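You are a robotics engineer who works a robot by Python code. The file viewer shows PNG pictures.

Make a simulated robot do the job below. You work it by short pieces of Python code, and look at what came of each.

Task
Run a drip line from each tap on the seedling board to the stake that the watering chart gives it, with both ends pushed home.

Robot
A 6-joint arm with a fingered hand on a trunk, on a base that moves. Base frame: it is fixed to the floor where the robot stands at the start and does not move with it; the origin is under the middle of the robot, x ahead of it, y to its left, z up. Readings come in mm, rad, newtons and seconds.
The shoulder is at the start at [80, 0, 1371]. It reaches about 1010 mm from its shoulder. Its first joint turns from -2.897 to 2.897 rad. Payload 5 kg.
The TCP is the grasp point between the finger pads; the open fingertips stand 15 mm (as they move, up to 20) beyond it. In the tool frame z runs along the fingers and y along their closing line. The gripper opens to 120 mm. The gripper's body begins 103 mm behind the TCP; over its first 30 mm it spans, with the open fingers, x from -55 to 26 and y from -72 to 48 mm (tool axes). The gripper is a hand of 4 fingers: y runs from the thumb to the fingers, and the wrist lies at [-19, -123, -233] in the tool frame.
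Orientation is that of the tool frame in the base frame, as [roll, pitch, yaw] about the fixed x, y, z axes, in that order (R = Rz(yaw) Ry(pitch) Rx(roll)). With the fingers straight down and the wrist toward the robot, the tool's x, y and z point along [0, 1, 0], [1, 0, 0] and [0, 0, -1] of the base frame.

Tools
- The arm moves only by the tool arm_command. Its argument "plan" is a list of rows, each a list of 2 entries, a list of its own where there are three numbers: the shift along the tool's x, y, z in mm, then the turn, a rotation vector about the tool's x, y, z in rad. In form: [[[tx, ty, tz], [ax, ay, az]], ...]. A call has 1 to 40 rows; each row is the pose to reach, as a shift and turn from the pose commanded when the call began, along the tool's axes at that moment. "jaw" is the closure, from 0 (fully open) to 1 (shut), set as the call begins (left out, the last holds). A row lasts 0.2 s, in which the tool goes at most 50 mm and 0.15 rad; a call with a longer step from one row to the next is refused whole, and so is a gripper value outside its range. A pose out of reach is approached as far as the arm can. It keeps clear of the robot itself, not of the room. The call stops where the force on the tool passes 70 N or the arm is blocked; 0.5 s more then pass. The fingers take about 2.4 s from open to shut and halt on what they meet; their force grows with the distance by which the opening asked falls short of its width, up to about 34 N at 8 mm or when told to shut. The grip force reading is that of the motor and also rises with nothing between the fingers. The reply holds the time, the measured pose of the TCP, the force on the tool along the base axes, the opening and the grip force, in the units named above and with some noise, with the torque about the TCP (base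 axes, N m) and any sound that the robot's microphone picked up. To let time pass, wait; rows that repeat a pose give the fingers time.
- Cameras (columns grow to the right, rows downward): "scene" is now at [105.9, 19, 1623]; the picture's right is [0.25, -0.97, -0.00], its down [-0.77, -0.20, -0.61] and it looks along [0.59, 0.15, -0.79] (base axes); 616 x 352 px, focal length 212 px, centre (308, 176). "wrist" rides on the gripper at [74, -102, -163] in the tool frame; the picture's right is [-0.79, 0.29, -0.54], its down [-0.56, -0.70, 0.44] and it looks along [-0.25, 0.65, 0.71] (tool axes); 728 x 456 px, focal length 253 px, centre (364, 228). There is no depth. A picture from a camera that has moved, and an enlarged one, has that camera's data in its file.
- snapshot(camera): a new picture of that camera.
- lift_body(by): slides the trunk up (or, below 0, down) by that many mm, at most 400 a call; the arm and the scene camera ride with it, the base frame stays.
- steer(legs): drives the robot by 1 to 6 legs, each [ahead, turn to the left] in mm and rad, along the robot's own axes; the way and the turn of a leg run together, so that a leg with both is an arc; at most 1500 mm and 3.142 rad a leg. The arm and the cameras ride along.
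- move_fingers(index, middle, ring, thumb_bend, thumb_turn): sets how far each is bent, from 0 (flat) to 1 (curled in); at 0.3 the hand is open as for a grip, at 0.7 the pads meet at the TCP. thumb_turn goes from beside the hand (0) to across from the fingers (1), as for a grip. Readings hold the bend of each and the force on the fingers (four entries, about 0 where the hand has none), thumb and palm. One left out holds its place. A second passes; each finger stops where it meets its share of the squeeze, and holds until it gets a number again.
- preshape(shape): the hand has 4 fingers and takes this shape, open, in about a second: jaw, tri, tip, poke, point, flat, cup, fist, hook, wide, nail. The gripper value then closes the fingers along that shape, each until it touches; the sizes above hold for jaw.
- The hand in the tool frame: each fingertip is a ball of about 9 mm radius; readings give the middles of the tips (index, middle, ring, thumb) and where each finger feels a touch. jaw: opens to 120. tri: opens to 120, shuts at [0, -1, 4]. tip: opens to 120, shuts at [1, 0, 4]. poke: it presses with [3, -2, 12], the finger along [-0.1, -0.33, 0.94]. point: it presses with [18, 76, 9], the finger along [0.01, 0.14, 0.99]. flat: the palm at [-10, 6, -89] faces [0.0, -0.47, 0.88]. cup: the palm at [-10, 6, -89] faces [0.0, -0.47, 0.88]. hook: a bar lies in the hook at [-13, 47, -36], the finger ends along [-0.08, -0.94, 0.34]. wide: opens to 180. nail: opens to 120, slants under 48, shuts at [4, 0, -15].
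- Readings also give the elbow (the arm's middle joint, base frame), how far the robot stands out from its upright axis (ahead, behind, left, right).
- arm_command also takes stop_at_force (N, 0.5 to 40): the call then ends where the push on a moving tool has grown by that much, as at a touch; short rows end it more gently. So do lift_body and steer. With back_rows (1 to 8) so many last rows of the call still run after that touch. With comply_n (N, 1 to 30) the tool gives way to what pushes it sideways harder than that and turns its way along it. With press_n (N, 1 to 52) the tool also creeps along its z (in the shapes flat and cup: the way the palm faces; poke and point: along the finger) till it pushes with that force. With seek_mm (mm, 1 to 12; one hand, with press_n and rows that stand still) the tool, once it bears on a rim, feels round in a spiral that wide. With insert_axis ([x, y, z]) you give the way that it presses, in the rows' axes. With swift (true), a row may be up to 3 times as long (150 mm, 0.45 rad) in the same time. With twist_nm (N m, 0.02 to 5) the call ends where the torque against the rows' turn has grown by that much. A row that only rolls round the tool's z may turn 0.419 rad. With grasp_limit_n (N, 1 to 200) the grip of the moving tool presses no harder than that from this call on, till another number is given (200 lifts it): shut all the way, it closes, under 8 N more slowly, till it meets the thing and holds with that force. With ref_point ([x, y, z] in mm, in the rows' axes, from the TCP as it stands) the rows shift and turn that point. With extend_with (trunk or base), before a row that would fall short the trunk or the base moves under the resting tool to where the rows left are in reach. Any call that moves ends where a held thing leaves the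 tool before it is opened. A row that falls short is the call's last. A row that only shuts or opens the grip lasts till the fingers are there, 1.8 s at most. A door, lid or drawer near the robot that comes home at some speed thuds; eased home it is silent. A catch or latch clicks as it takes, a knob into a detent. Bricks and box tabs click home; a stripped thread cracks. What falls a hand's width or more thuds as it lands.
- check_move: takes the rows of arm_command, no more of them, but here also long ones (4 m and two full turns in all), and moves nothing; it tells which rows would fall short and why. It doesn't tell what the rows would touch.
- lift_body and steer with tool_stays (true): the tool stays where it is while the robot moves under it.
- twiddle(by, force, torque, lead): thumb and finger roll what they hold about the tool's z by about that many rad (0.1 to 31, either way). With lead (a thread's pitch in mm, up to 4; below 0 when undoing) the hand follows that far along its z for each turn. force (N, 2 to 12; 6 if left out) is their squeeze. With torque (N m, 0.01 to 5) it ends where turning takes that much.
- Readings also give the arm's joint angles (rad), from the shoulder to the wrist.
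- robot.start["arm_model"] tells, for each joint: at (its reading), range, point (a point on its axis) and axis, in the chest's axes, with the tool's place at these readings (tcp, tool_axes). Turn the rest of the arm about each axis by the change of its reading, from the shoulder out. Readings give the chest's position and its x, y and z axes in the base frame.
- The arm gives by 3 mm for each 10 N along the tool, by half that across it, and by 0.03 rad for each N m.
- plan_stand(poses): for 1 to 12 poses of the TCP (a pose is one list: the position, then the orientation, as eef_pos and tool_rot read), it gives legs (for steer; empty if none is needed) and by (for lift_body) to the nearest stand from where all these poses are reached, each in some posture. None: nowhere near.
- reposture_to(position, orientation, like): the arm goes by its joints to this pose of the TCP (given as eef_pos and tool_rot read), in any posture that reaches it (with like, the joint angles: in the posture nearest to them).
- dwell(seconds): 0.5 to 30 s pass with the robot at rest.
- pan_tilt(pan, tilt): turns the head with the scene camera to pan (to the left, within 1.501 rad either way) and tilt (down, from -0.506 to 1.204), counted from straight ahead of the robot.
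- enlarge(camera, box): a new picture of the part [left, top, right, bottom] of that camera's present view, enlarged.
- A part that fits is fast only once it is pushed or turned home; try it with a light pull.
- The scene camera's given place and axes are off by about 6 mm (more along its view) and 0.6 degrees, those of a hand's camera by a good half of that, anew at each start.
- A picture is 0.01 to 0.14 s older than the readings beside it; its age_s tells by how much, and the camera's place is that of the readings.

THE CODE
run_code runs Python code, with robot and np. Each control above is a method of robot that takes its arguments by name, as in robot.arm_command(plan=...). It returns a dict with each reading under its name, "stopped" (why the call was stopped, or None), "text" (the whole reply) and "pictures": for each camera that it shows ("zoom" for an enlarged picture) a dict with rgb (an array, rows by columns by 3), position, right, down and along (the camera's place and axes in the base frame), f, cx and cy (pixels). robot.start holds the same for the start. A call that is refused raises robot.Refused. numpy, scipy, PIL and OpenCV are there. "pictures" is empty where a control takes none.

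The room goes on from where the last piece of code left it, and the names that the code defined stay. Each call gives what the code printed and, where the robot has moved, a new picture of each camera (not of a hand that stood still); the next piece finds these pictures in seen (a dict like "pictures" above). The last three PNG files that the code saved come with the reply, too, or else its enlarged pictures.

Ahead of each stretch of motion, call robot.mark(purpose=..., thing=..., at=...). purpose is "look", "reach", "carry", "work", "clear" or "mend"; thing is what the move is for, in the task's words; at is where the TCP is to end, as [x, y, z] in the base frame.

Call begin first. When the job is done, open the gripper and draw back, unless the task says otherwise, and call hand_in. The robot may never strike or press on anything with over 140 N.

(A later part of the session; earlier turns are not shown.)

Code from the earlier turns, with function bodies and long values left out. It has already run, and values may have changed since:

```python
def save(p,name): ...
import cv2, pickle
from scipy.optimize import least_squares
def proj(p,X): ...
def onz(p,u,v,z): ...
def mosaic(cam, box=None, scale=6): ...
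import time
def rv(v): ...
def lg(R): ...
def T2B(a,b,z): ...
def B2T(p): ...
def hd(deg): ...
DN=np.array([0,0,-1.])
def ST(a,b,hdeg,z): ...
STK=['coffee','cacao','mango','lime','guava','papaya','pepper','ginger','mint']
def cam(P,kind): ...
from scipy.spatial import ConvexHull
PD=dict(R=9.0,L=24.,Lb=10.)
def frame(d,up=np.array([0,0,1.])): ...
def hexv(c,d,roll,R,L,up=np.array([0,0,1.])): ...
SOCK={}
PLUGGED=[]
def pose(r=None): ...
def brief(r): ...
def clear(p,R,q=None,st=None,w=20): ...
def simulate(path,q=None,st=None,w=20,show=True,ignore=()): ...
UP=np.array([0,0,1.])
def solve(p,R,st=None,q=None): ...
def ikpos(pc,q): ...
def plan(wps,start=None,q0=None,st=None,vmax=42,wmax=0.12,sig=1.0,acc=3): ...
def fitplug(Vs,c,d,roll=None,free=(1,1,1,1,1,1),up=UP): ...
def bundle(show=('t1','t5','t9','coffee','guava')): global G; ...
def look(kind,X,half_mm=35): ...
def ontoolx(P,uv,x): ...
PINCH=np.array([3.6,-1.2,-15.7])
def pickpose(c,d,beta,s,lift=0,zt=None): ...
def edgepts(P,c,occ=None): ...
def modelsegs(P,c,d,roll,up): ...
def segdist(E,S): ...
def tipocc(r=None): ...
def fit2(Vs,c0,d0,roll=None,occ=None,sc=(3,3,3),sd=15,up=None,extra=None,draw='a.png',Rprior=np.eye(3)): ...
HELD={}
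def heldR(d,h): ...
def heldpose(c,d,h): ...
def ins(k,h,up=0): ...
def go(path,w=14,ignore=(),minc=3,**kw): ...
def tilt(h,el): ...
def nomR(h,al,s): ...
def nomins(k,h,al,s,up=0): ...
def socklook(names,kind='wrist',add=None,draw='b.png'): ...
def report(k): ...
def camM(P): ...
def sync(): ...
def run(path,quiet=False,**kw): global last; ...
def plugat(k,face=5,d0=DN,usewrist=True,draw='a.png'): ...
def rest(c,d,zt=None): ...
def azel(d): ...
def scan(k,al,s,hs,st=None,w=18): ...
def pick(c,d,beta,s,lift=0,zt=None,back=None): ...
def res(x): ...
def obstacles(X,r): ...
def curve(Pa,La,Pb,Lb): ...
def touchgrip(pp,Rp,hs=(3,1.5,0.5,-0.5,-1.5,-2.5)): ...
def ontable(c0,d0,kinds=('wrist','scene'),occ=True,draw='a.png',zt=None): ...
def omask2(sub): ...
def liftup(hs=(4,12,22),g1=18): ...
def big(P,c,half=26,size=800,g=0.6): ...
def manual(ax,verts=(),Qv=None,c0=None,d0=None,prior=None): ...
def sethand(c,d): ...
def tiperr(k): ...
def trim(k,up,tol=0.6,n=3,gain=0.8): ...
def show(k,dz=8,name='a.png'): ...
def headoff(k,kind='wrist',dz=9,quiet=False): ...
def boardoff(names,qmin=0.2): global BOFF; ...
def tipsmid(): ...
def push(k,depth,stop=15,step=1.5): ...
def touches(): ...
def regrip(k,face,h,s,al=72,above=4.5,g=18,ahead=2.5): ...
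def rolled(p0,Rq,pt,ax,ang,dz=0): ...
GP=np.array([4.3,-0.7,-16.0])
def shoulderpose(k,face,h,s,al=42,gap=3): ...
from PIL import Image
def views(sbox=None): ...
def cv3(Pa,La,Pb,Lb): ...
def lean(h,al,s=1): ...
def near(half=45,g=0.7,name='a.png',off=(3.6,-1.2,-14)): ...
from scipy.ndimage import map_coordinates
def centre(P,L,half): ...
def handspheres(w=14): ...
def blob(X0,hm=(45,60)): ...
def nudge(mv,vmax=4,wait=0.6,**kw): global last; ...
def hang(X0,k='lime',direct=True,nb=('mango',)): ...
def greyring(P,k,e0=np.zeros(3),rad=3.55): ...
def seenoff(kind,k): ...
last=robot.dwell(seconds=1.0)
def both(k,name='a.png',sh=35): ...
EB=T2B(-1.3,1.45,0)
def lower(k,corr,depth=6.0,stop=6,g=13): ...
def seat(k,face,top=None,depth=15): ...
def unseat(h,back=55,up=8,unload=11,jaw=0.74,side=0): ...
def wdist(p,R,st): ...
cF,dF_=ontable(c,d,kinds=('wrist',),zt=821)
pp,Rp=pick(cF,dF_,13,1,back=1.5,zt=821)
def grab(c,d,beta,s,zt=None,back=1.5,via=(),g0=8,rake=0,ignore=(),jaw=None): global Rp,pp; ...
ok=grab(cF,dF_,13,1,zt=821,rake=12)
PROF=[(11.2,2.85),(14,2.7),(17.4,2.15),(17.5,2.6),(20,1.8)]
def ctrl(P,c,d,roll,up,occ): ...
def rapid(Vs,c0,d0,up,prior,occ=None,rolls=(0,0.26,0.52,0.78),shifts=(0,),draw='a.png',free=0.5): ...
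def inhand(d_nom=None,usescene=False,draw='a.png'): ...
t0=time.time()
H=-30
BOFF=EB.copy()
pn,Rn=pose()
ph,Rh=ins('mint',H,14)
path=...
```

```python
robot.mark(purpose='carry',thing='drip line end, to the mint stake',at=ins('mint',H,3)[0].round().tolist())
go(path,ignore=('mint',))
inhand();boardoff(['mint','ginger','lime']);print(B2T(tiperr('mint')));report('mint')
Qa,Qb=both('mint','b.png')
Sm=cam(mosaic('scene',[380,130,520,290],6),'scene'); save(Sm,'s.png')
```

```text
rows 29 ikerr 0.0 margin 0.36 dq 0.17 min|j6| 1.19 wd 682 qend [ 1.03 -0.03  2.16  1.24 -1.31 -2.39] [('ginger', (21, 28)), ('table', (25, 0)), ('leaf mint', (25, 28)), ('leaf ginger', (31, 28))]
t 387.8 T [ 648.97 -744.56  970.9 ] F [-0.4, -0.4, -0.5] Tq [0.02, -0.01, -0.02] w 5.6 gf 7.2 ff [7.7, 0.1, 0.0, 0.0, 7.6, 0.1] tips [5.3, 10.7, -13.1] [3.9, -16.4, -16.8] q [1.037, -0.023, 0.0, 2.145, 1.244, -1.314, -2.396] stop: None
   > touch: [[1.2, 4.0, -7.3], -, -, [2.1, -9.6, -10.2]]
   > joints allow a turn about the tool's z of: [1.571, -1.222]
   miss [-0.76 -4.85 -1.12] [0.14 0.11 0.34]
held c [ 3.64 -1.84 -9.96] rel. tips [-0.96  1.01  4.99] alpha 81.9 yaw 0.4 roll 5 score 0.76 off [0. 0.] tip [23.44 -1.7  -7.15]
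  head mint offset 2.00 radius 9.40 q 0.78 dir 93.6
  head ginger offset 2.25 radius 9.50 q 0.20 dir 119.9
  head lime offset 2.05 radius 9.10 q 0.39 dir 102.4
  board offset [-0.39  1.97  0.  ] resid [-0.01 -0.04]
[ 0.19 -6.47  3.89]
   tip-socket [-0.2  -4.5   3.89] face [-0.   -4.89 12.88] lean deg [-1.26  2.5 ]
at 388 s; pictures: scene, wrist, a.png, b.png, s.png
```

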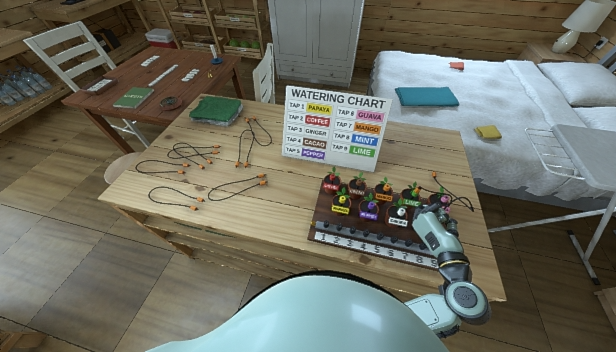

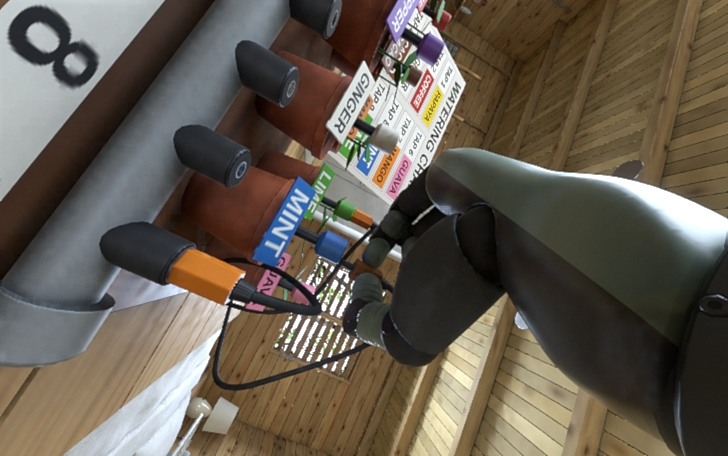

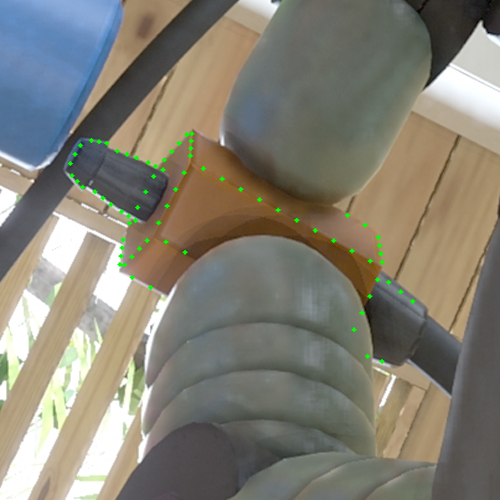

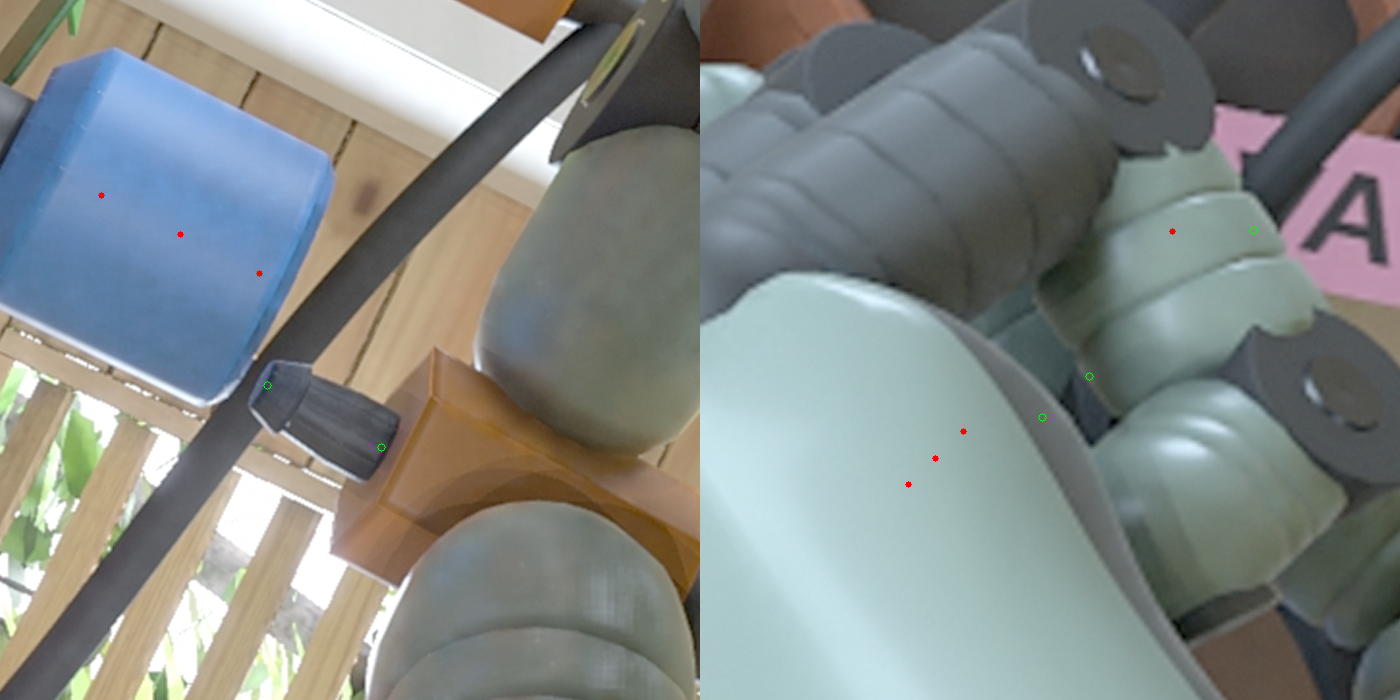

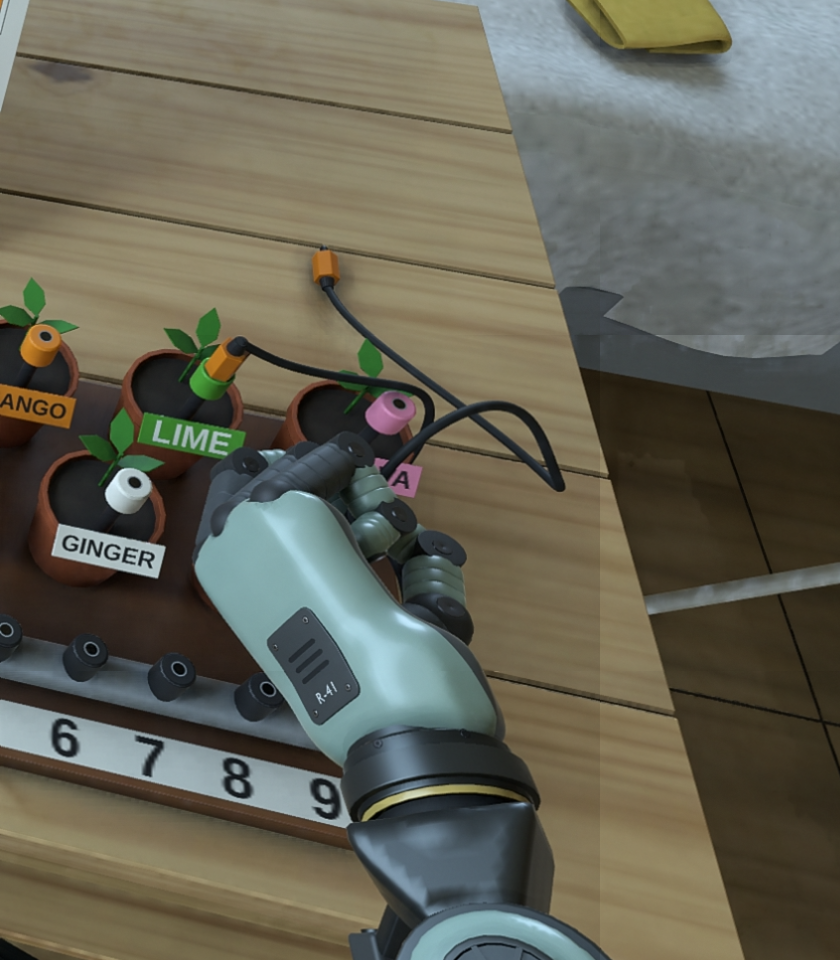

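```python
def boardoff(names,qmin=0.25):
    global BOFF
    M=[m for m in (headoff(k,quiet=True) for k in names)];W_=[0.12]+[0.45]*(len(M)-1);MW=[(m,w) for m,w in zip(M,W_) if m is not None and m[2]>qmin]
    A=np.vstack([[m[0][:2]/w for m,w in MW],np.eye(2)/1.2]);b=np.r_[[m[1]/w for m,w in MW],EB[:2]/1.2]
    x=np.linalg.lstsq(A,b,rcond=None)[0];BOFF=np.r_[x,0];print('  board offset',B2T(BOFF),[(k,round(m[1],2),round(m[1]-m[0][:2]@x,2),round(m[2],2),round(azel(m[0])[0])) for k,m in zip(names,M) if m is not None])
boardoff(['mint','ginger','lime','t8','t7','t6'])
e=tiperr('mint');print(B2T(e))
nudge(-e*[1,1,0]+[0,0,-0.5],vmax=3,wait=0.2)
boardoff(['mint','ginger','lime','t8','t7','t6']);print(B2T(tiperr('mint')))
```

```text
board offset [-1.27  1.91  0.  ] [('mint', np.float64(2.0), np.float64(0.01), np.float64(0.79), 94), ('ginger', np.float64(2.3), np.float64(0.01), np.float64(0.2), 120), ('lime', np.float64(2.05), np.float64(-0.09), np.float64(0.38), 102), ('t8', np.float64(2.2), np.float64(0.11), np.float64(0.25), 99), ('t7', np.float64(2.3), np.float64(0.01), np.float64(0.45), 119)]
[ 1.07 -6.41  3.89]
moved [ 0.85  6.12 -1.55] F [-0.7, -0.1, -1.3] None
  board offset [-0.1   1.86  0.  ] [('mint', np.float64(1.9), np.float64(0.04), np.float64(0.81), 92), ('ginger', np.float64(1.6), np.float64(-0.08), np.float64(0.11), 119), ('lime', np.float64(1.6), np.float64(-0.24), np.float64(0.39), 101), ('t8', np.float64(1.95), np.float64(0.09), np.float64(0.25), 96), ('t7', np.float64(1.4), np.float64(-0.31), np.float64(0.74), 117)]
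[ 0.74 -0.19  2.36]
at 389 s; pictures: scene, wrist, 1470_zoom.png, 1472_zoom.png, 1474_zoom.png
```

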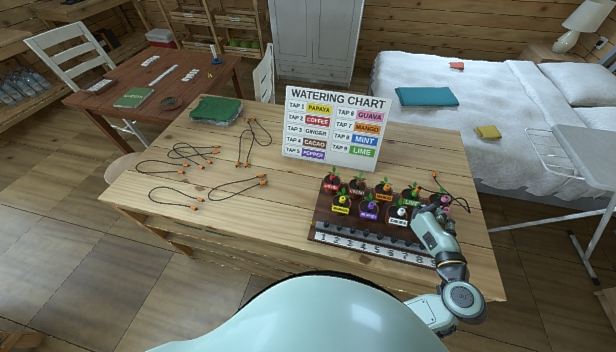

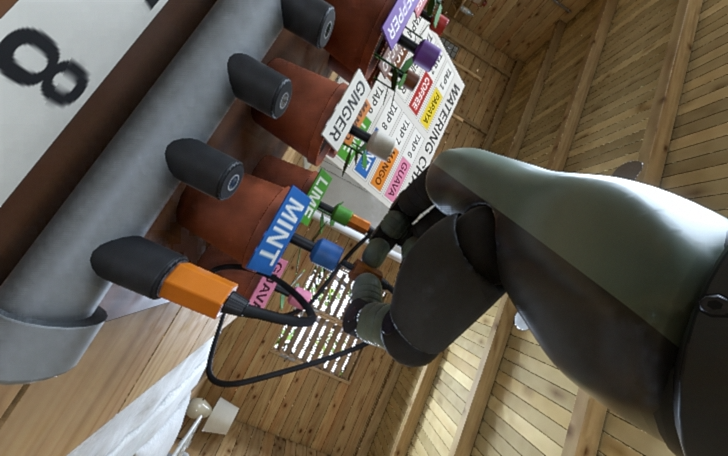

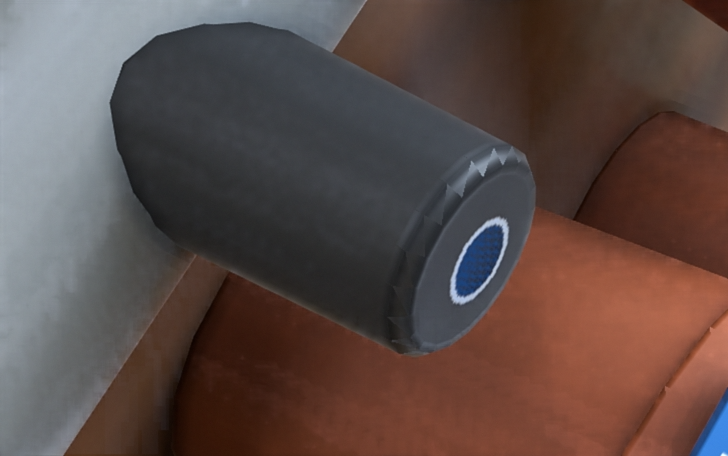

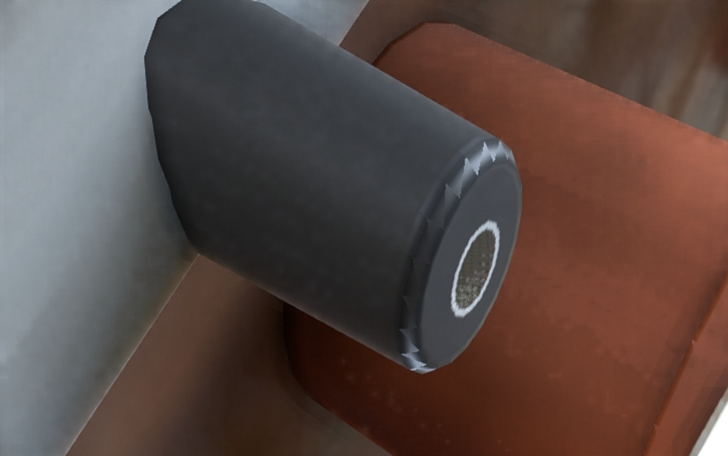

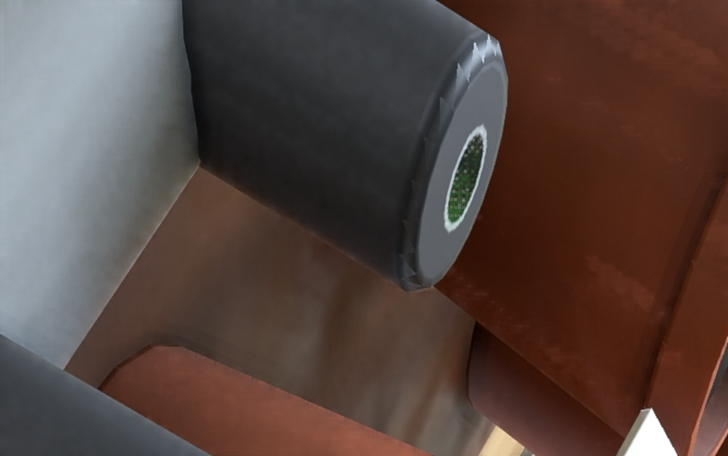

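```python
robot.mark(purpose='work',thing='drip line end into the mint stake',at=ins('mint',H,3)[0].round().tolist())
lower('mint',T2B(-0.8,0.2,0),depth=8.5,stop=10,g=15)
Qw=show('mint',name='a.png')
```

```text
t 391.1 T [ 646.1  -738.49  961.24] F [-0.2, 0.0, 5.3] Tq [0.03, 0.04, 0.0] w 4.8 gf 15.0 ff [16.4, 0.1, 0.0, 0.1, 16.5, 0.1] tips [5.3, 10.7, -13.1] [0.6, -16.1, -17.4] q [1.031, -0.047, 0.0, 2.145, 1.246, -1.302, -2.417] stop: None
   > mean force: [-0.73, 0.28, 4.63]
   > touch: [[1.3, 4.1, -7.6], -, -, [-1.4, -8.9, -10.1]]
   > joints allow a turn about the tool's z of: [1.571, -1.222]
   miss [-2.92 -0.25  2.74] [-0.02  0.03  0.06]
tip [-3.   -0.25 -5.76]
at 391 s; pictures: scene, wrist, a.png
```

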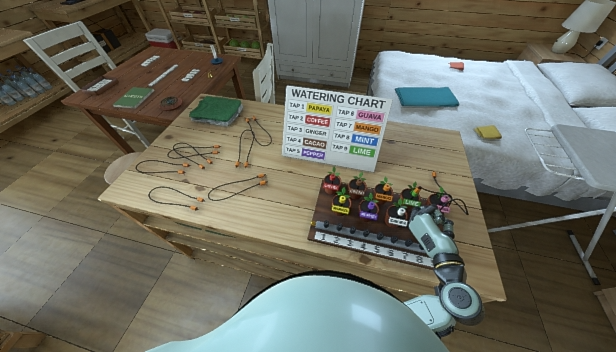

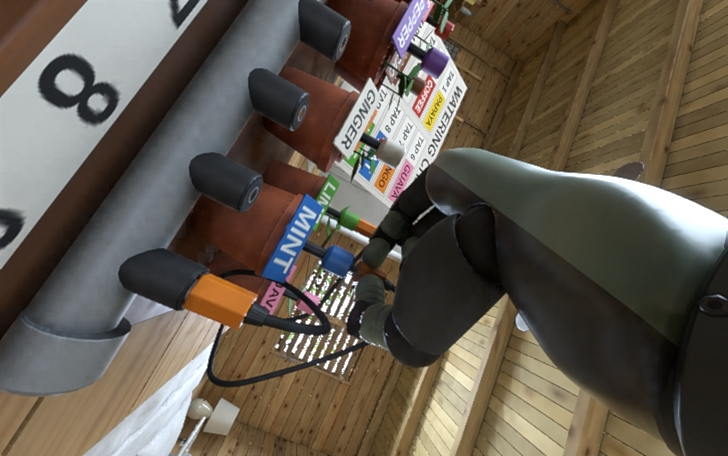

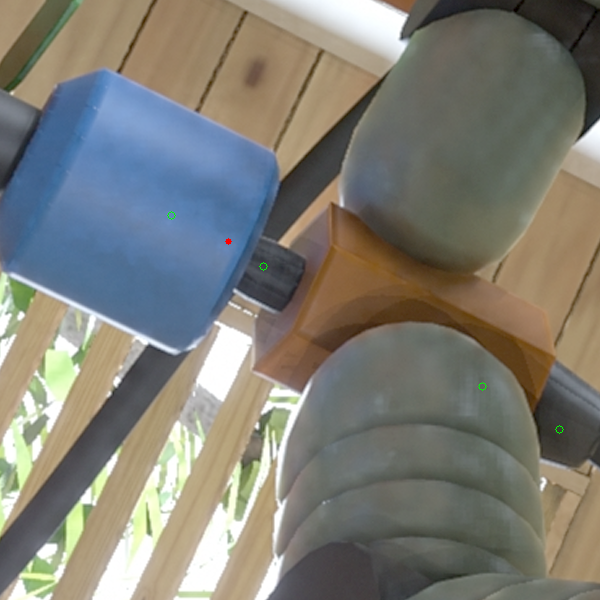

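```python
pn,Rn=pose()
run([(pn+T2B(0.25*z_,0,-z_),Rn) for z_ in (1.3,2.6,3.9,5,5,5)],stop_at_force=8,grasp_limit_n=16);print('tip',B2T(tiperr('mint')))
inhand(draw='b.png');report('mint')
Qw=show('mint',name='a.png')
```

```text
t 392.6 T [ 647.96 -737.96  958.43] F [-1.4, -0.1, 10.5] Tq [-0.02, 0.14, 0.01] w 5.5 gf 15.7 ff [15.6, 0.0, 0.0, 0.0, 17.3, 0.0] tips [5.3, 10.7, -13.1] [1.0, -15.1, -17.0] q [1.028, -0.051, 0.0, 2.136, 1.248, -1.297, -2.431] stop: None
   > mean force: [-1.63, -0.15, 12.11]
   > touch: [[0.5, 4.0, -8.2], -, -, [-0.4, -9.4, -10.8]]
   > joints allow a turn about the tool's z of: [1.571, -1.222]
   miss [0.62 0.54 2.19] [-0.01 -0.18 -0.07]
tip [-1.06  0.27 -8.6 ]
held c [  2.72  -1.52 -11.63] rel. tips [-0.43  0.68  3.42] alpha 74.5 yaw 2.1 roll 56 score 0.33 off [0. 0.] tip [21.97 -0.78 -6.28]
   tip-socket [ 0.26  2.34 -7.3 ] face [-0.71  2.3   1.65] lean deg [6.14 0.31]
at 393 s; pictures: scene, wrist, b.png, a.png
```

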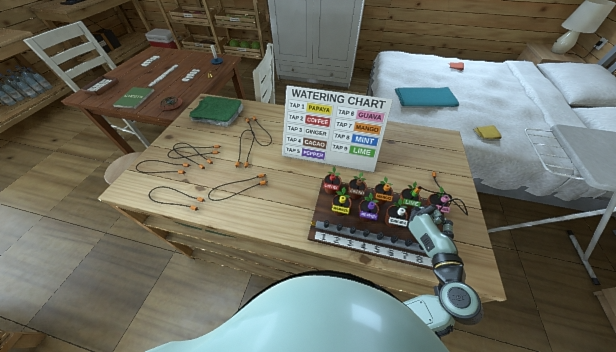

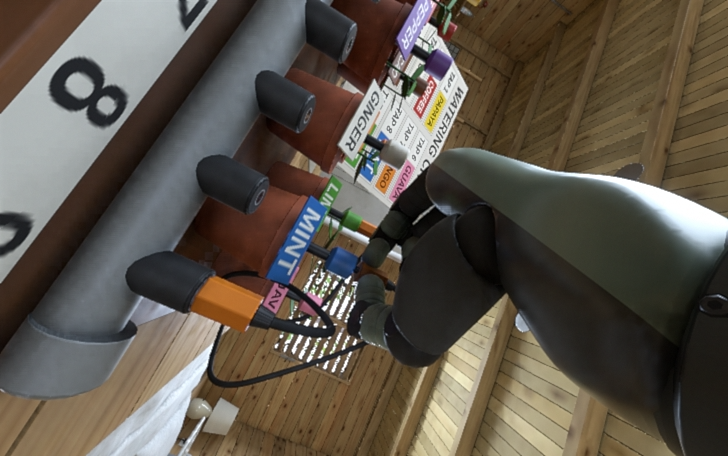

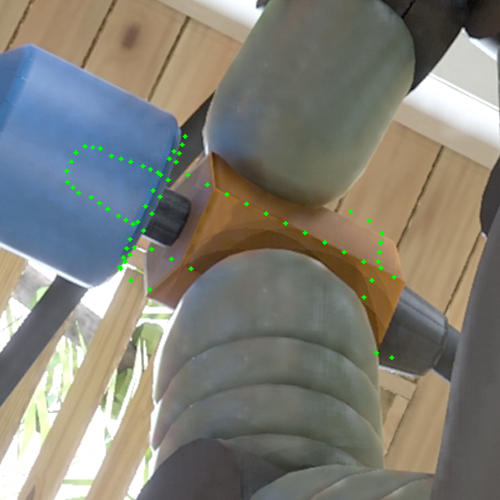

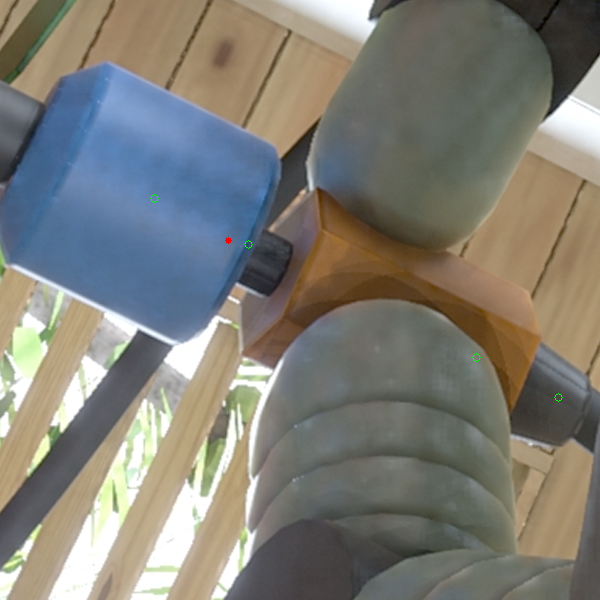

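```python
def toshoulder(k,face,h,s,al=42,unload=3,jaw=0.8,gap=0,**kw):
    pn,Rn=pose()
    run([(pn+[0,0,unload*t_],Rn) for t_ in (0.45,0.9,1,1)],jaw=jaw,quiet=True)
    ps,Rs=shoulderpose(k,face,h,s,al=al,gap=gap)
    pn,Rn=pose();mid=rv(lg(Rs@Rn.T)*0.35)@Rn;pmid=pn+Rn@GP+(ps+Rs@GP-pn-Rn@GP)*0.5-mid@GP
    path=plan([(pmid,mid),(ps,Rs)],vmax=10,wmax=0.08,sig=0.6)
    robot.mark(purpose='work',thing='drip line end into '+(k+' stake' if k in STK else 'tap '+k[1]),at=ps.round().tolist())
    go(path,w=24,ignore=(k,),minc=-1,**kw);print('tips mid',B2T(tipsmid()-SOCK[k]-BOFF))
def plugat(k,face=4,kinds=('wrist',),draw='a.png'):
    c0=SOCK[k]+BOFF+[0,0,11+face];Vs=[look(kd,c0,28 if kd=='wrist' else 40) for kd in kinds]
    def prior(c,d):
        e=c+14*d-SOCK[k]-BOFF;return np.r_[e[:2]/0.7,(c-c0)[2]/3,d[:2]/0.12]
    c,d,ro,sc,off=rapid(Vs,c0,DN,hd(0),prior,tipocc(),shifts=(-2,0,2),draw=draw)
    print('   plug at',k,'face',B2T(c+11*d-SOCK[k]-BOFF),'top',B2T(c-19*d-SOCK[k]-BOFF),'score %.2f'%sc);return c,d
toshoulder('mint',4.5,-32,1,al=50)
boardoff(['mint','ginger','lime']);c,d=plugat('mint',4.5);Z=near(35,0.6,'b.png')
```

```text
rows 9 ikerr 0.0 margin 0.27 dq 0.11 min|j6| 1.32 wd 431 qend [ 0.96  0.24  2.18  0.98 -1.73 -1.74] [('ginger', (13, 0)), ('leaf mint', (14, 0)), ('leaf ginger', (23, 0)), ('t9', (39, 0))]
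t 396.0 T [ 651.32 -740.2   973.55] F [0.0, -0.1, 0.2] Tq [0.0, -0.01, 0.01] w 25.3 gf 0.2 ff [0.0, 0.0, 0.0, 0.0, 0.1, 0.0] tips [4.7, 21.7, -15.0] [2.6, -22.2, -17.0] q [0.958, 0.23, 0.0, 2.187, 0.979, -1.724, -1.749] stop: None
   > joints allow a turn about the tool's z of: [1.571, -0.349]
   miss [-0.23  0.27 -2.22] [ 0.18 -0.41  0.12]
tips mid [-0.15  0.65 35.7 ]
  board offset [-0.8   1.27  0.  ] [('mint', np.float64(1.3), np.float64(0.01), np.float64(0.78), 91), ('ginger', np.float64(1.35), np.float64(-0.15), np.float64(1.03), 118), ('lime', np.float64(1.45), np.float64(0.05), np.float64(0.24), 101)]
   plug at mint face [ 0.55 -0.21  2.81] top [ 5.96 -1.1  32.31] score 0.77
at 396 s; pictures: scene, wrist, a.png, b.png
```

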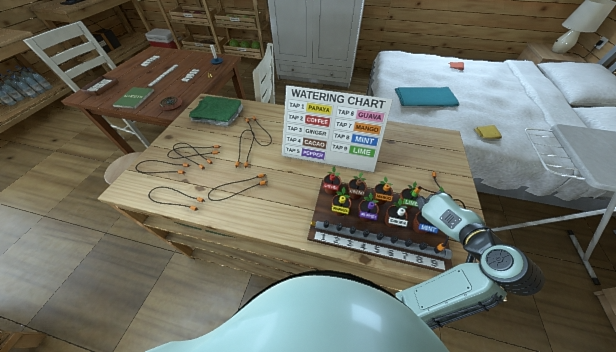

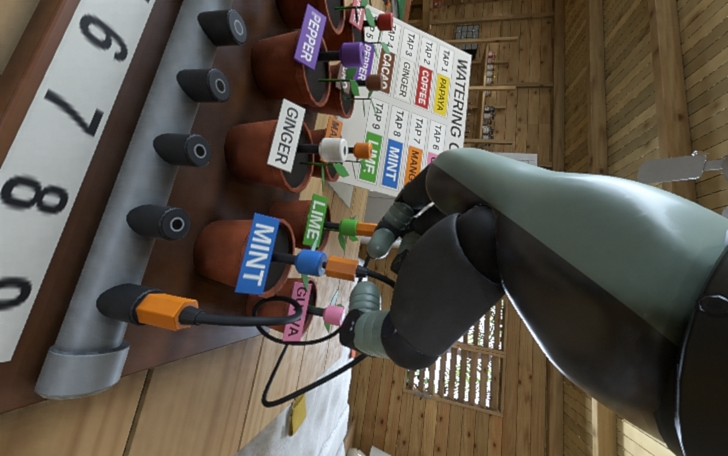

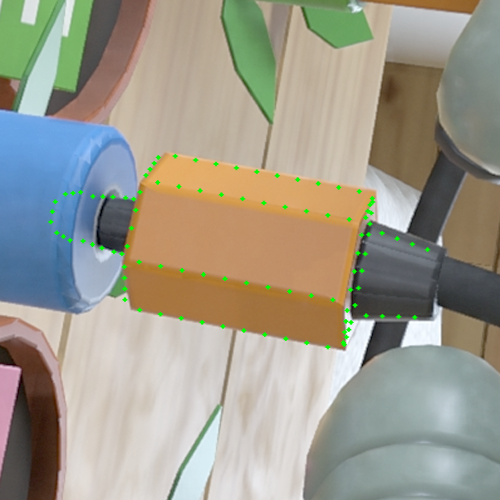

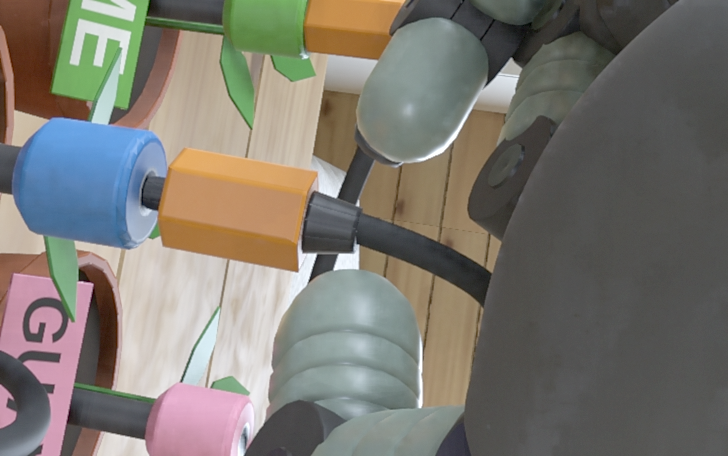

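```python
def seat(k,c,d,h,behind=1.2,above=11.0,depth=17,stop=24):
    pn,Rn=pose();tgt=c-(11+above)*d-hd(h)*behind;mv=tgt-tipsmid();print('move',B2T(mv))
    run([(pn+mv*t_,Rn) for t_ in (0.45,0.85,1,1,1,1,1)],jaw=1.0,grasp_limit_n=8,quiet=True);print('tips mid',B2T(tipsmid()-SOCK[k]-BOFF),last['grip_width'],last['finger forces']);touches()
    pn,Rn=pose();lat=(SOCK[k]+BOFF-(c-19*d))*[1,1,0]*0.85
    run([(pn+lat*min(1,z_/6)-[0,0,z_],Rn) for z_ in list(np.arange(2,depth,2.0))+[depth]*3],stop_at_force=stop)
    print('tips mid',B2T(tipsmid()-SOCK[k]-BOFF));return 'snap' in last['text']
print(seat('mint',c,d,-32));Z=near(30,0.6,'b.png')
```

```text
move [ 4.93 -1.79 -0.44]
tips mid [ 3.17 -2.52 35.21] 1.1 [3.0, 0.0, 0.1, 0.0, 4.0, 0.0]
   touch offsets [ 1.4 -6.2 -0.4] [4.3 6.4 3.3]
t 400.4 T [ 653.26 -738.59  969.6 ] F [2.4, 0.7, 4.8] Tq [0.03, 0.06, -0.01] w 0.1 gf 7.4 ff [9.5, 0.1, 0.1, 0.1, 7.1, 0.1] tips [6.8, 7.2, -13.9] [1.0, -13.7, -16.6] q [0.951, 0.223, 0.0, 2.18, 0.97, -1.712, -1.763] stop: stopped in row 10: the force on the tool changed by as much as was asked; the commanded pose now lies on the row's line, as far along as the tool got
   > touch: [[10.2, 2.4, -11.3], -, -, [6.3, -6.8, -13.6]]
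   > joints allow a turn about the tool's z of: [1.571, -0.349]
   > stopped in row 10: the force on the tool changed by as much as was asked; the commanded pose now lies on the row's line, as far along as the tool got
   miss [ 2.79  1.34 12.2 ] [-0.32 -0.15  0.05]
tips mid [ 1.31  0.15 30.91]
False
at 400 s; pictures: scene, wrist, b.png
```

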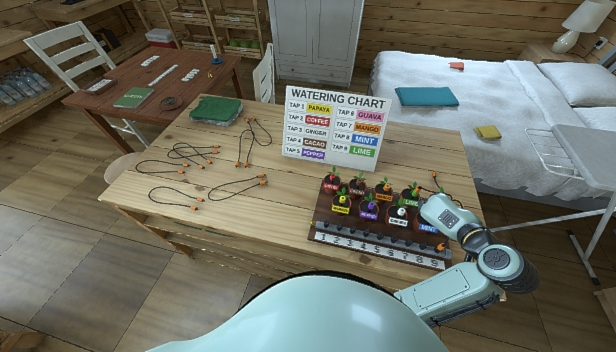

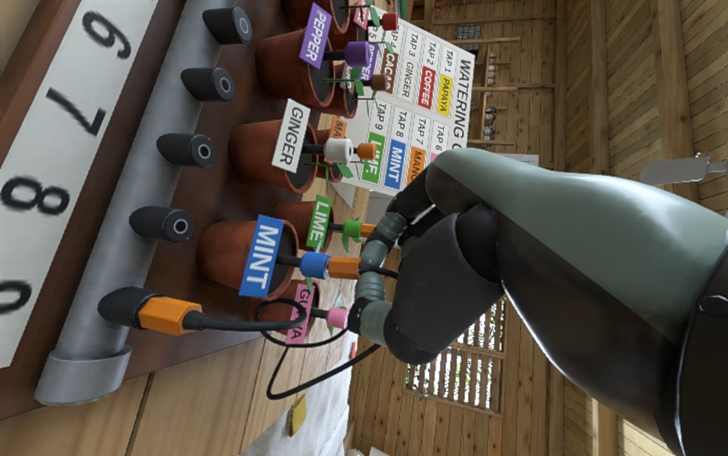

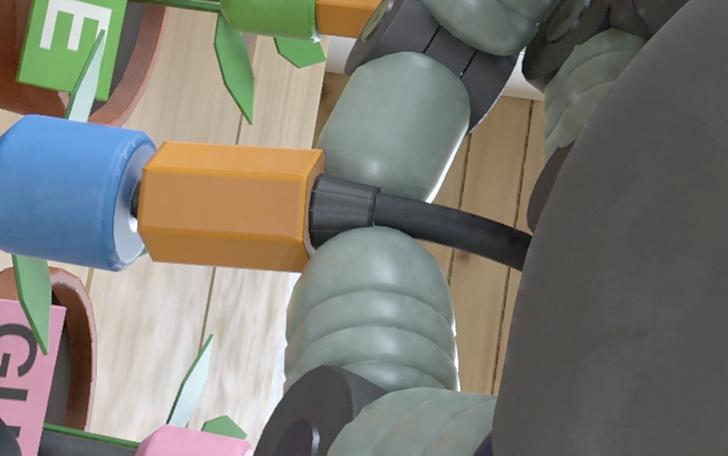

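```python
boardoff(['mint','ginger','lime']);c,d=plugat('mint',2);pn,Rn=pose()
for t_ in (-11,-19): print((c+t_*d-pn)@Rn)
print(B2T(tipsmid()-SOCK['mint']-BOFF))
```

```text
board offset [-0.61  1.28  0.  ] [('mint', np.float64(1.3), np.float64(0.02), np.float64(0.82), 91), ('ginger', np.float64(1.25), np.float64(-0.16), np.float64(1.03), 118), ('lime', np.float64(1.25), np.float64(-0.12), np.float64(0.25), 101)]
   plug at mint face [-0.33  0.67  2.66] top [-0.89  3.17 32.55] score 0.68
[ 10.61  -2.49 -13.38]
[  4.78  -1.66 -18.79]
[ 1.12  0.14 30.91]
at 400 s; pictures: a.png
```

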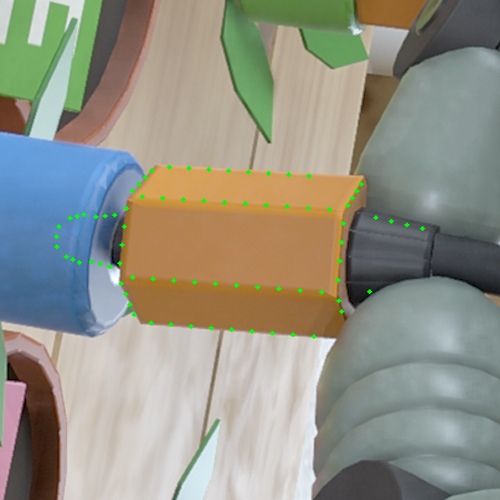

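```python
pn,Rn=pose()
run([(pn+[0,0,z_],Rn) for z_ in (1.5,3,4)],jaw=0.87,grasp_limit_n=200,quiet=True)
boardoff(['mint','ginger','lime']);c,d=plugat('mint',2.5)
def seat(k,c,d,h,behind=3.0,above=10.5,depth=17,stop=27,g=10):
    pn,Rn=pose();tgt=c-(11+above)*d-hd(h)*behind;mv=tgt-tipsmid();print('move',B2T(mv))
    run([(pn+mv*t_,Rn) for t_ in (0.45,0.85,1,1,1,1,1)],jaw=1.0,grasp_limit_n=g,quiet=True);print('tips mid',B2T(tipsmid()-SOCK[k]-BOFF),last['grip_width'],last['finger forces']);touches()
    pn,Rn=pose();lat=(SOCK[k]+BOFF-(c-19*d))*[1,1,0]*0.85
    run([(pn+lat*min(1,z_/6)-[0,0,z_],Rn) for z_ in list(np.arange(2,depth,2.0))+[depth]*3],stop_at_force=stop)
    print('tips mid',B2T(tipsmid()-SOCK[k]-BOFF));return 'snap' in last['text']
print(seat('mint',c,d,-32,behind=3.5));Z=near(30,0.6,'b.png')
```

```text
board offset [-0.6   0.38  0.  ] [('mint', np.float64(0.4), np.float64(0.01), np.float64(0.79), 91), ('ginger', np.float64(0.45), np.float64(-0.17), np.float64(1.02), 119), ('lime', np.float64(0.4), np.float64(-0.09), np.float64(0.26), 101)]
   plug at mint face [-0.37  0.23  2.72] top [ 0.08  0.75 32.72] score 0.65
move [-5.25  0.98  3.21]
tips mid [-6.33  3.17 37.34] 0.6 [7.1, 0.0, 0.0, 0.0, 7.8, 0.1]
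   touch offsets [-0.8 -7.2  7.8] [ 2.6  6.2 10.2]
t 405.8 T [ 646.82 -737.82  970.97] F [-1.8, -0.4, 5.1] Tq [-0.03, 0.04, -0.02] w 1.1 gf 10.4 ff [10.4, 0.0, 0.1, 0.1, 9.0, 0.0] tips [5.8, 8.4, -14.8] [3.2, -13.7, -17.5] q [0.965, 0.209, 0.0, 2.196, 0.983, -1.712, -1.773] stop: stopped in row 10: the force on the tool changed by as much as was asked; the commanded pose now lies on the row's line, as far along as the tool got
   > touch: [[5.9, 2.1, -6.5], -, -, [5.8, -7.2, -6.5]]
   > joints allow a turn about the tool's z of: [1.571, -0.349]
   > heard: snap
   > stopped in row 10: the force on the tool changed by as much as was asked; the commanded pose now lies on the row's line, as far along as the tool got
   miss [ 0.45  0.31 12.07] [-0.1  -0.73 -0.03]
tips mid [-6.02  2.89 32.21]
True
at 406 s; pictures: scene, wrist, a.png, b.png
```

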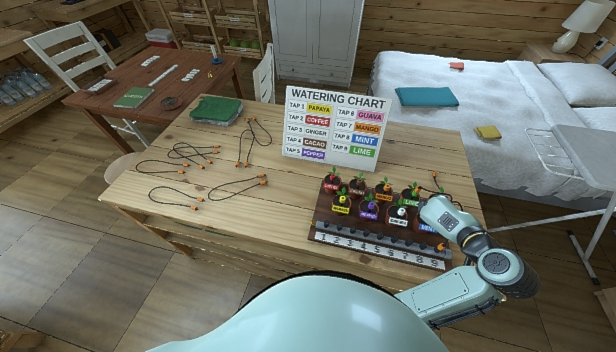

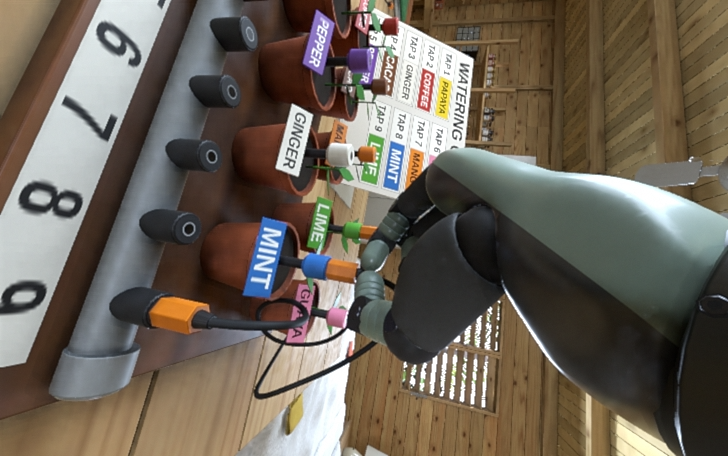

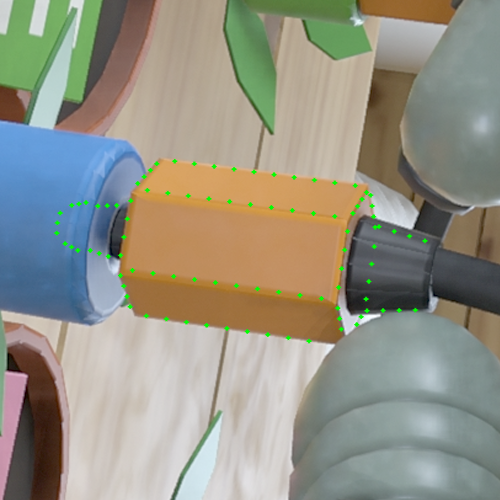

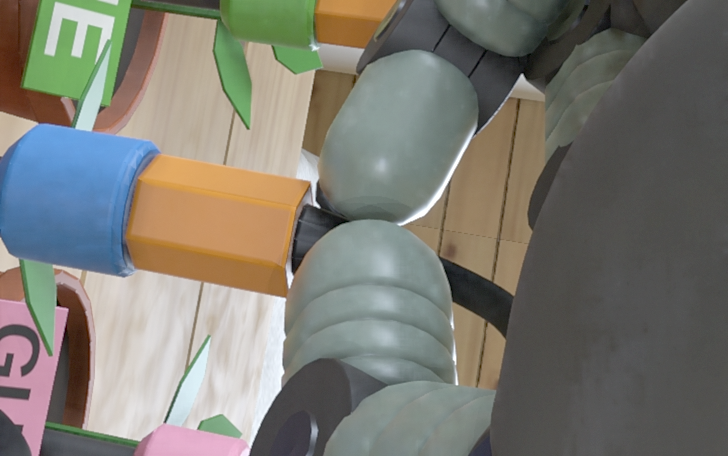

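```python
unseat(-32,unload=2,back=50,up=8,side=8)
PLUGGED.append('mint')
W0,Sm=views([380,130,520,290])
```

```text
t 407.8 T [ 607.44 -704.38  982.27] F [-0.8, 0.1, -0.3] Tq [0.01, 0.01, -0.02] w 30.6 gf 0.0 ff [0.1, 0.0, 0.0, 0.1, 0.1, 0.0] tips [4.6, 24.8, -14.4] [2.9, -25.5, -16.8] q [1.004, 0.134, 0.0, 2.353, 1.021, -1.775, -1.717] stop: None
   > joints allow a turn about the tool's z of: [1.396, -0.349]
   miss [-1.22  0.16 -0.7 ] [ 0.07  0.06 -0.08]
at 408 s; pictures: scene, wrist, w.png, s.png
```

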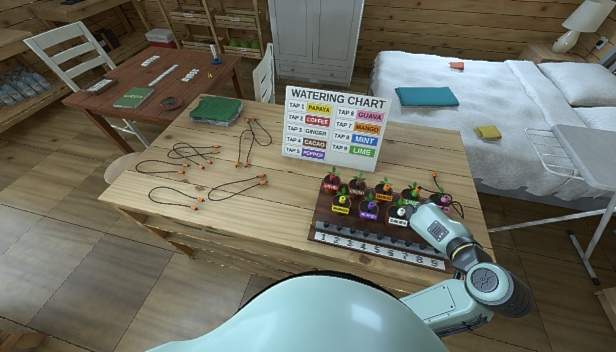

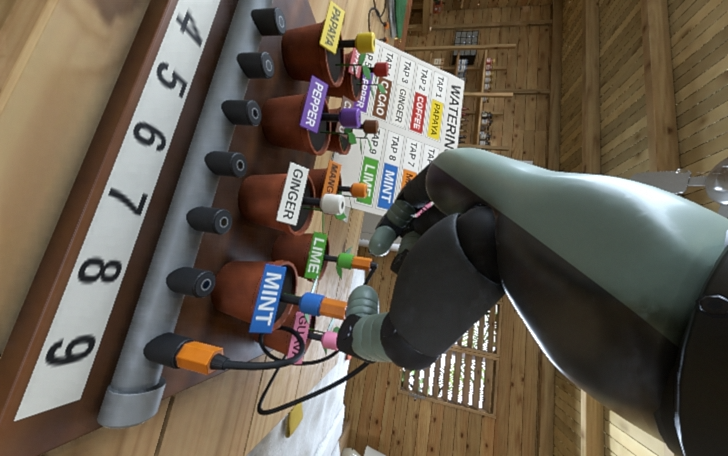

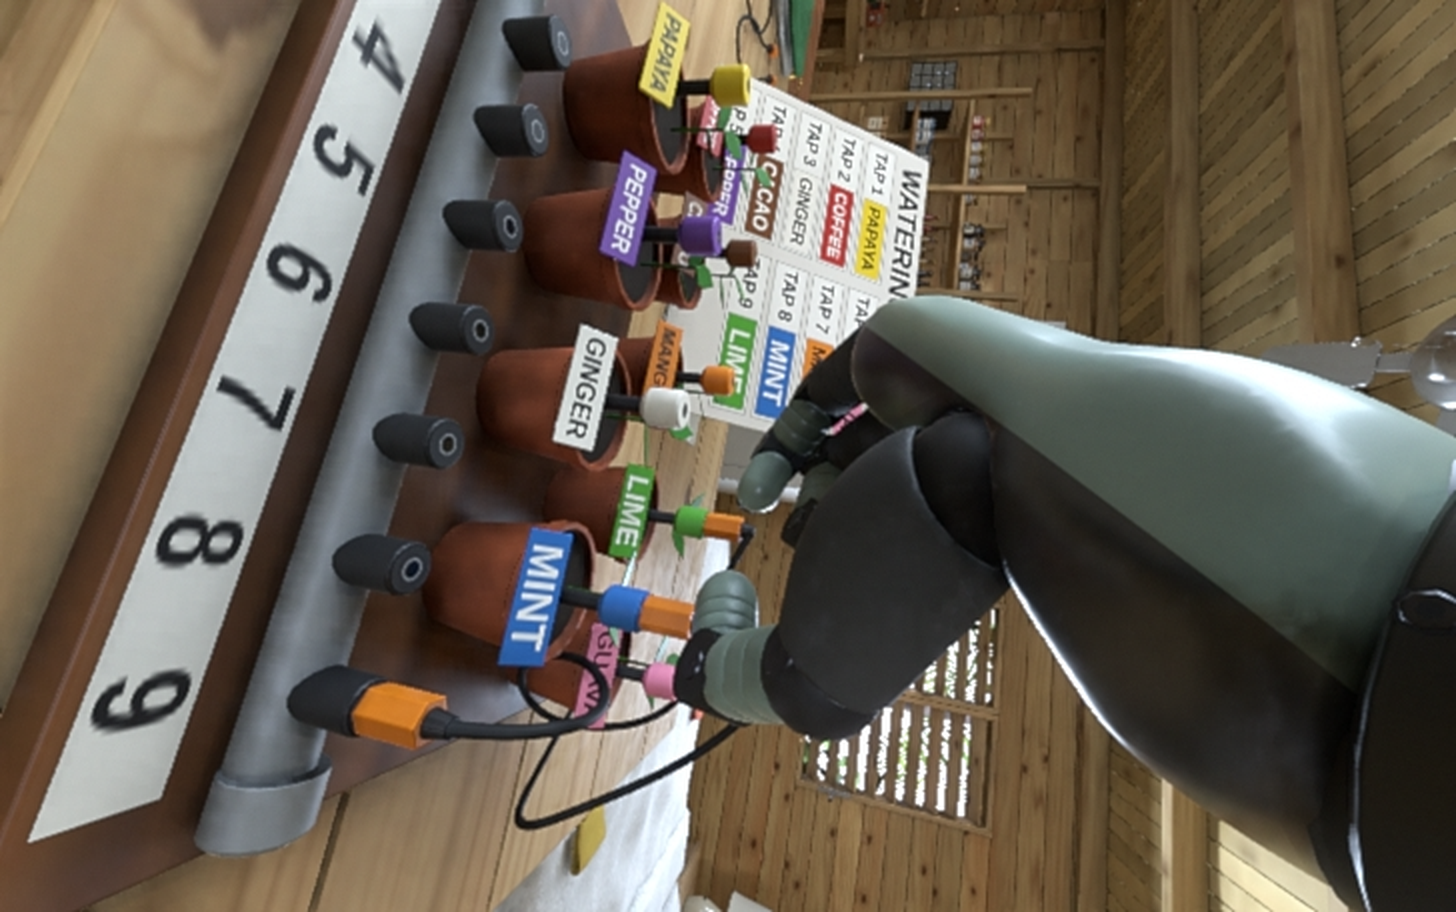

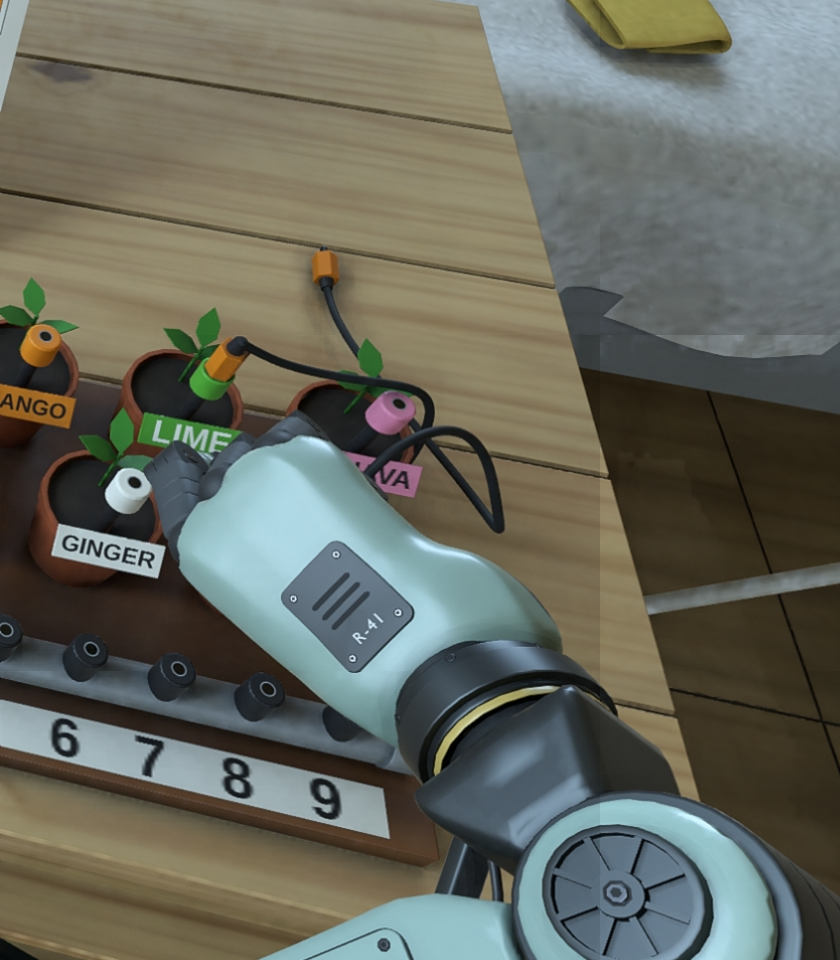

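```python
def ontable(c0,d0,kinds=('wrist',),zt=820.5,occ=True,draw='a.png',sxy=6):
    Vs=[look(k,c0,30 if k=='wrist' else 40) for k in kinds]
    def prior(c,d): return np.r_[(c-c0)[:2]/sxy,(c[2]-zt-7.3)/(1.2 if 'wrist' in kinds else 0.3),d[2]/0.06,np.cross(d,d0)[2]/0.4]
    c,d,ro,cost,off=fit2(Vs,c0,d0,None,tipocc() if occ else None,sc=(6,6,3),sd=20,draw=None,extra=lambda c,d:rest(c,d,zt)*0.25)
    c,d,ro,sc,off=rapid(Vs,c,d,UP,prior,tipocc() if occ else None,draw=draw,free=1.5)
    print('plug',B2T(c),np.round(azel(d),1),'score %.2f'%sc,off);return c,d
def seenplug(P,tip,cone):
    a_=onz(P,*tip,827.5);b_=onz(P,*cone,827.5);return (a_+b_)/2,(a_-b_)/np.linalg.norm(a_-b_)
c,d=ontable(*seenplug(Sm,(323,247),(328,290)),kinds=('scene',),occ=False)
pp,Rp=pick(c,d,13,1,back=1.5)
for z_ in (1291,1340,1371):
    st_=ST(143,-443.6,-0.5,z_);q=solve(pp,Rp,st_);print(z_,round(wdist(pp,Rp,st_)),q,[(k,round(v)) for k,v in sorted(clear(pp,Rp,q,st_,27).items(),key=lambda t:t[1])[:6]])
```

```text
plug [ 920.88 -815.39  827.8 ] [-2.1  1.2] score 0.82 [0. 0.]
1291 725 [ 0.35  0.87  0.    0.74 -0.61 -1.25  1.45] [('table', 1), ('lime', 29), ('mango', 51), ('leaf lime', 53), ('leaf guava', 53), ('ginger', 56)]
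1340 743 [ 0.35  0.92  0.    0.5  -0.66 -1.09  1.57] [('table', 1), ('lime', 46), ('leaf guava', 53), ('leaf lime', 57), ('pot guava', 67), ('leaf mango', 76)]
1371 756 None [('table', 1), ('leaf guava', 53), ('leaf lime', 57), ('pot guava', 67), ('lime', 82), ('pot lime', 84)]
at 408 s; pictures: a.png
```

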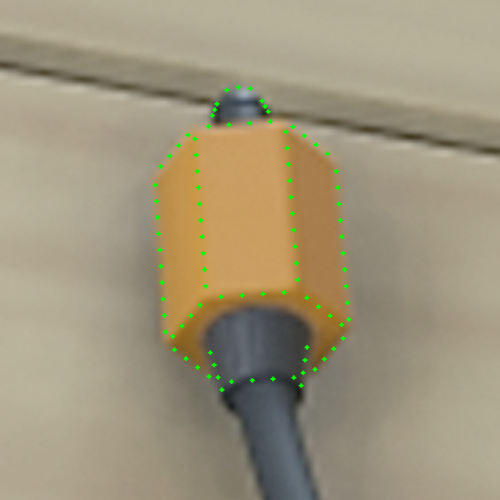

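```python
pn,Rn=pose()
path=plan([(pn+T2B(-3,12,60),None),(T2B(680,-680,1085),None),(T2B(800,-720,1065),None),(T2B(890,-795,945),None),(pp+[0,0,30],Rp,'j')],vmax=32,wmax=0.11,sig=0.9)
robot.mark(purpose='reach',thing='free end of the mint drip line',at=pp.round().tolist())
go(path,w=27,jaw=0.78,grasp_limit_n=200)
c,d=ontable(c,d,zt=821)
Sm=cam(mosaic('scene',[380,130,520,290],6),'scene'); save(Sm,'s.png')
```

```text
rows 28 ikerr 0.0 margin 0.03 dq 0.17 min|j6| 1.32 wd 715 qend [ 0.35  0.87  0.83 -0.6  -1.32  1.39] [('table', (31, 27)), ('mint', (43, 0)), ('lime', (45, 26)), ('leaf guava', (51, 25))]
t 413.8 T [ 921.39 -815.41  843.49] F [-0.4, 0.8, -0.3] Tq [0.0, -0.02, -0.01] w 26.2 gf 0.1 ff [0.0, 0.0, 0.0, 0.1, 0.1, 0.1] tips [4.4, 22.6, -14.2] [3.3, -23.2, -17.5] q [0.351, 0.88, 0.0, 0.815, -0.597, -1.319, 1.403] stop: None
   > joints allow a turn about the tool's z of: [0.175, -2.094]
   miss [ 2.1   1.52 -2.64] [ 0.08 -0.12 -0.22]
plug [ 921.74 -814.28  828.28] [-3.8 -2.7] score 0.81 [0. 0.]
at 414 s; pictures: scene, wrist, a.png, s.png
```

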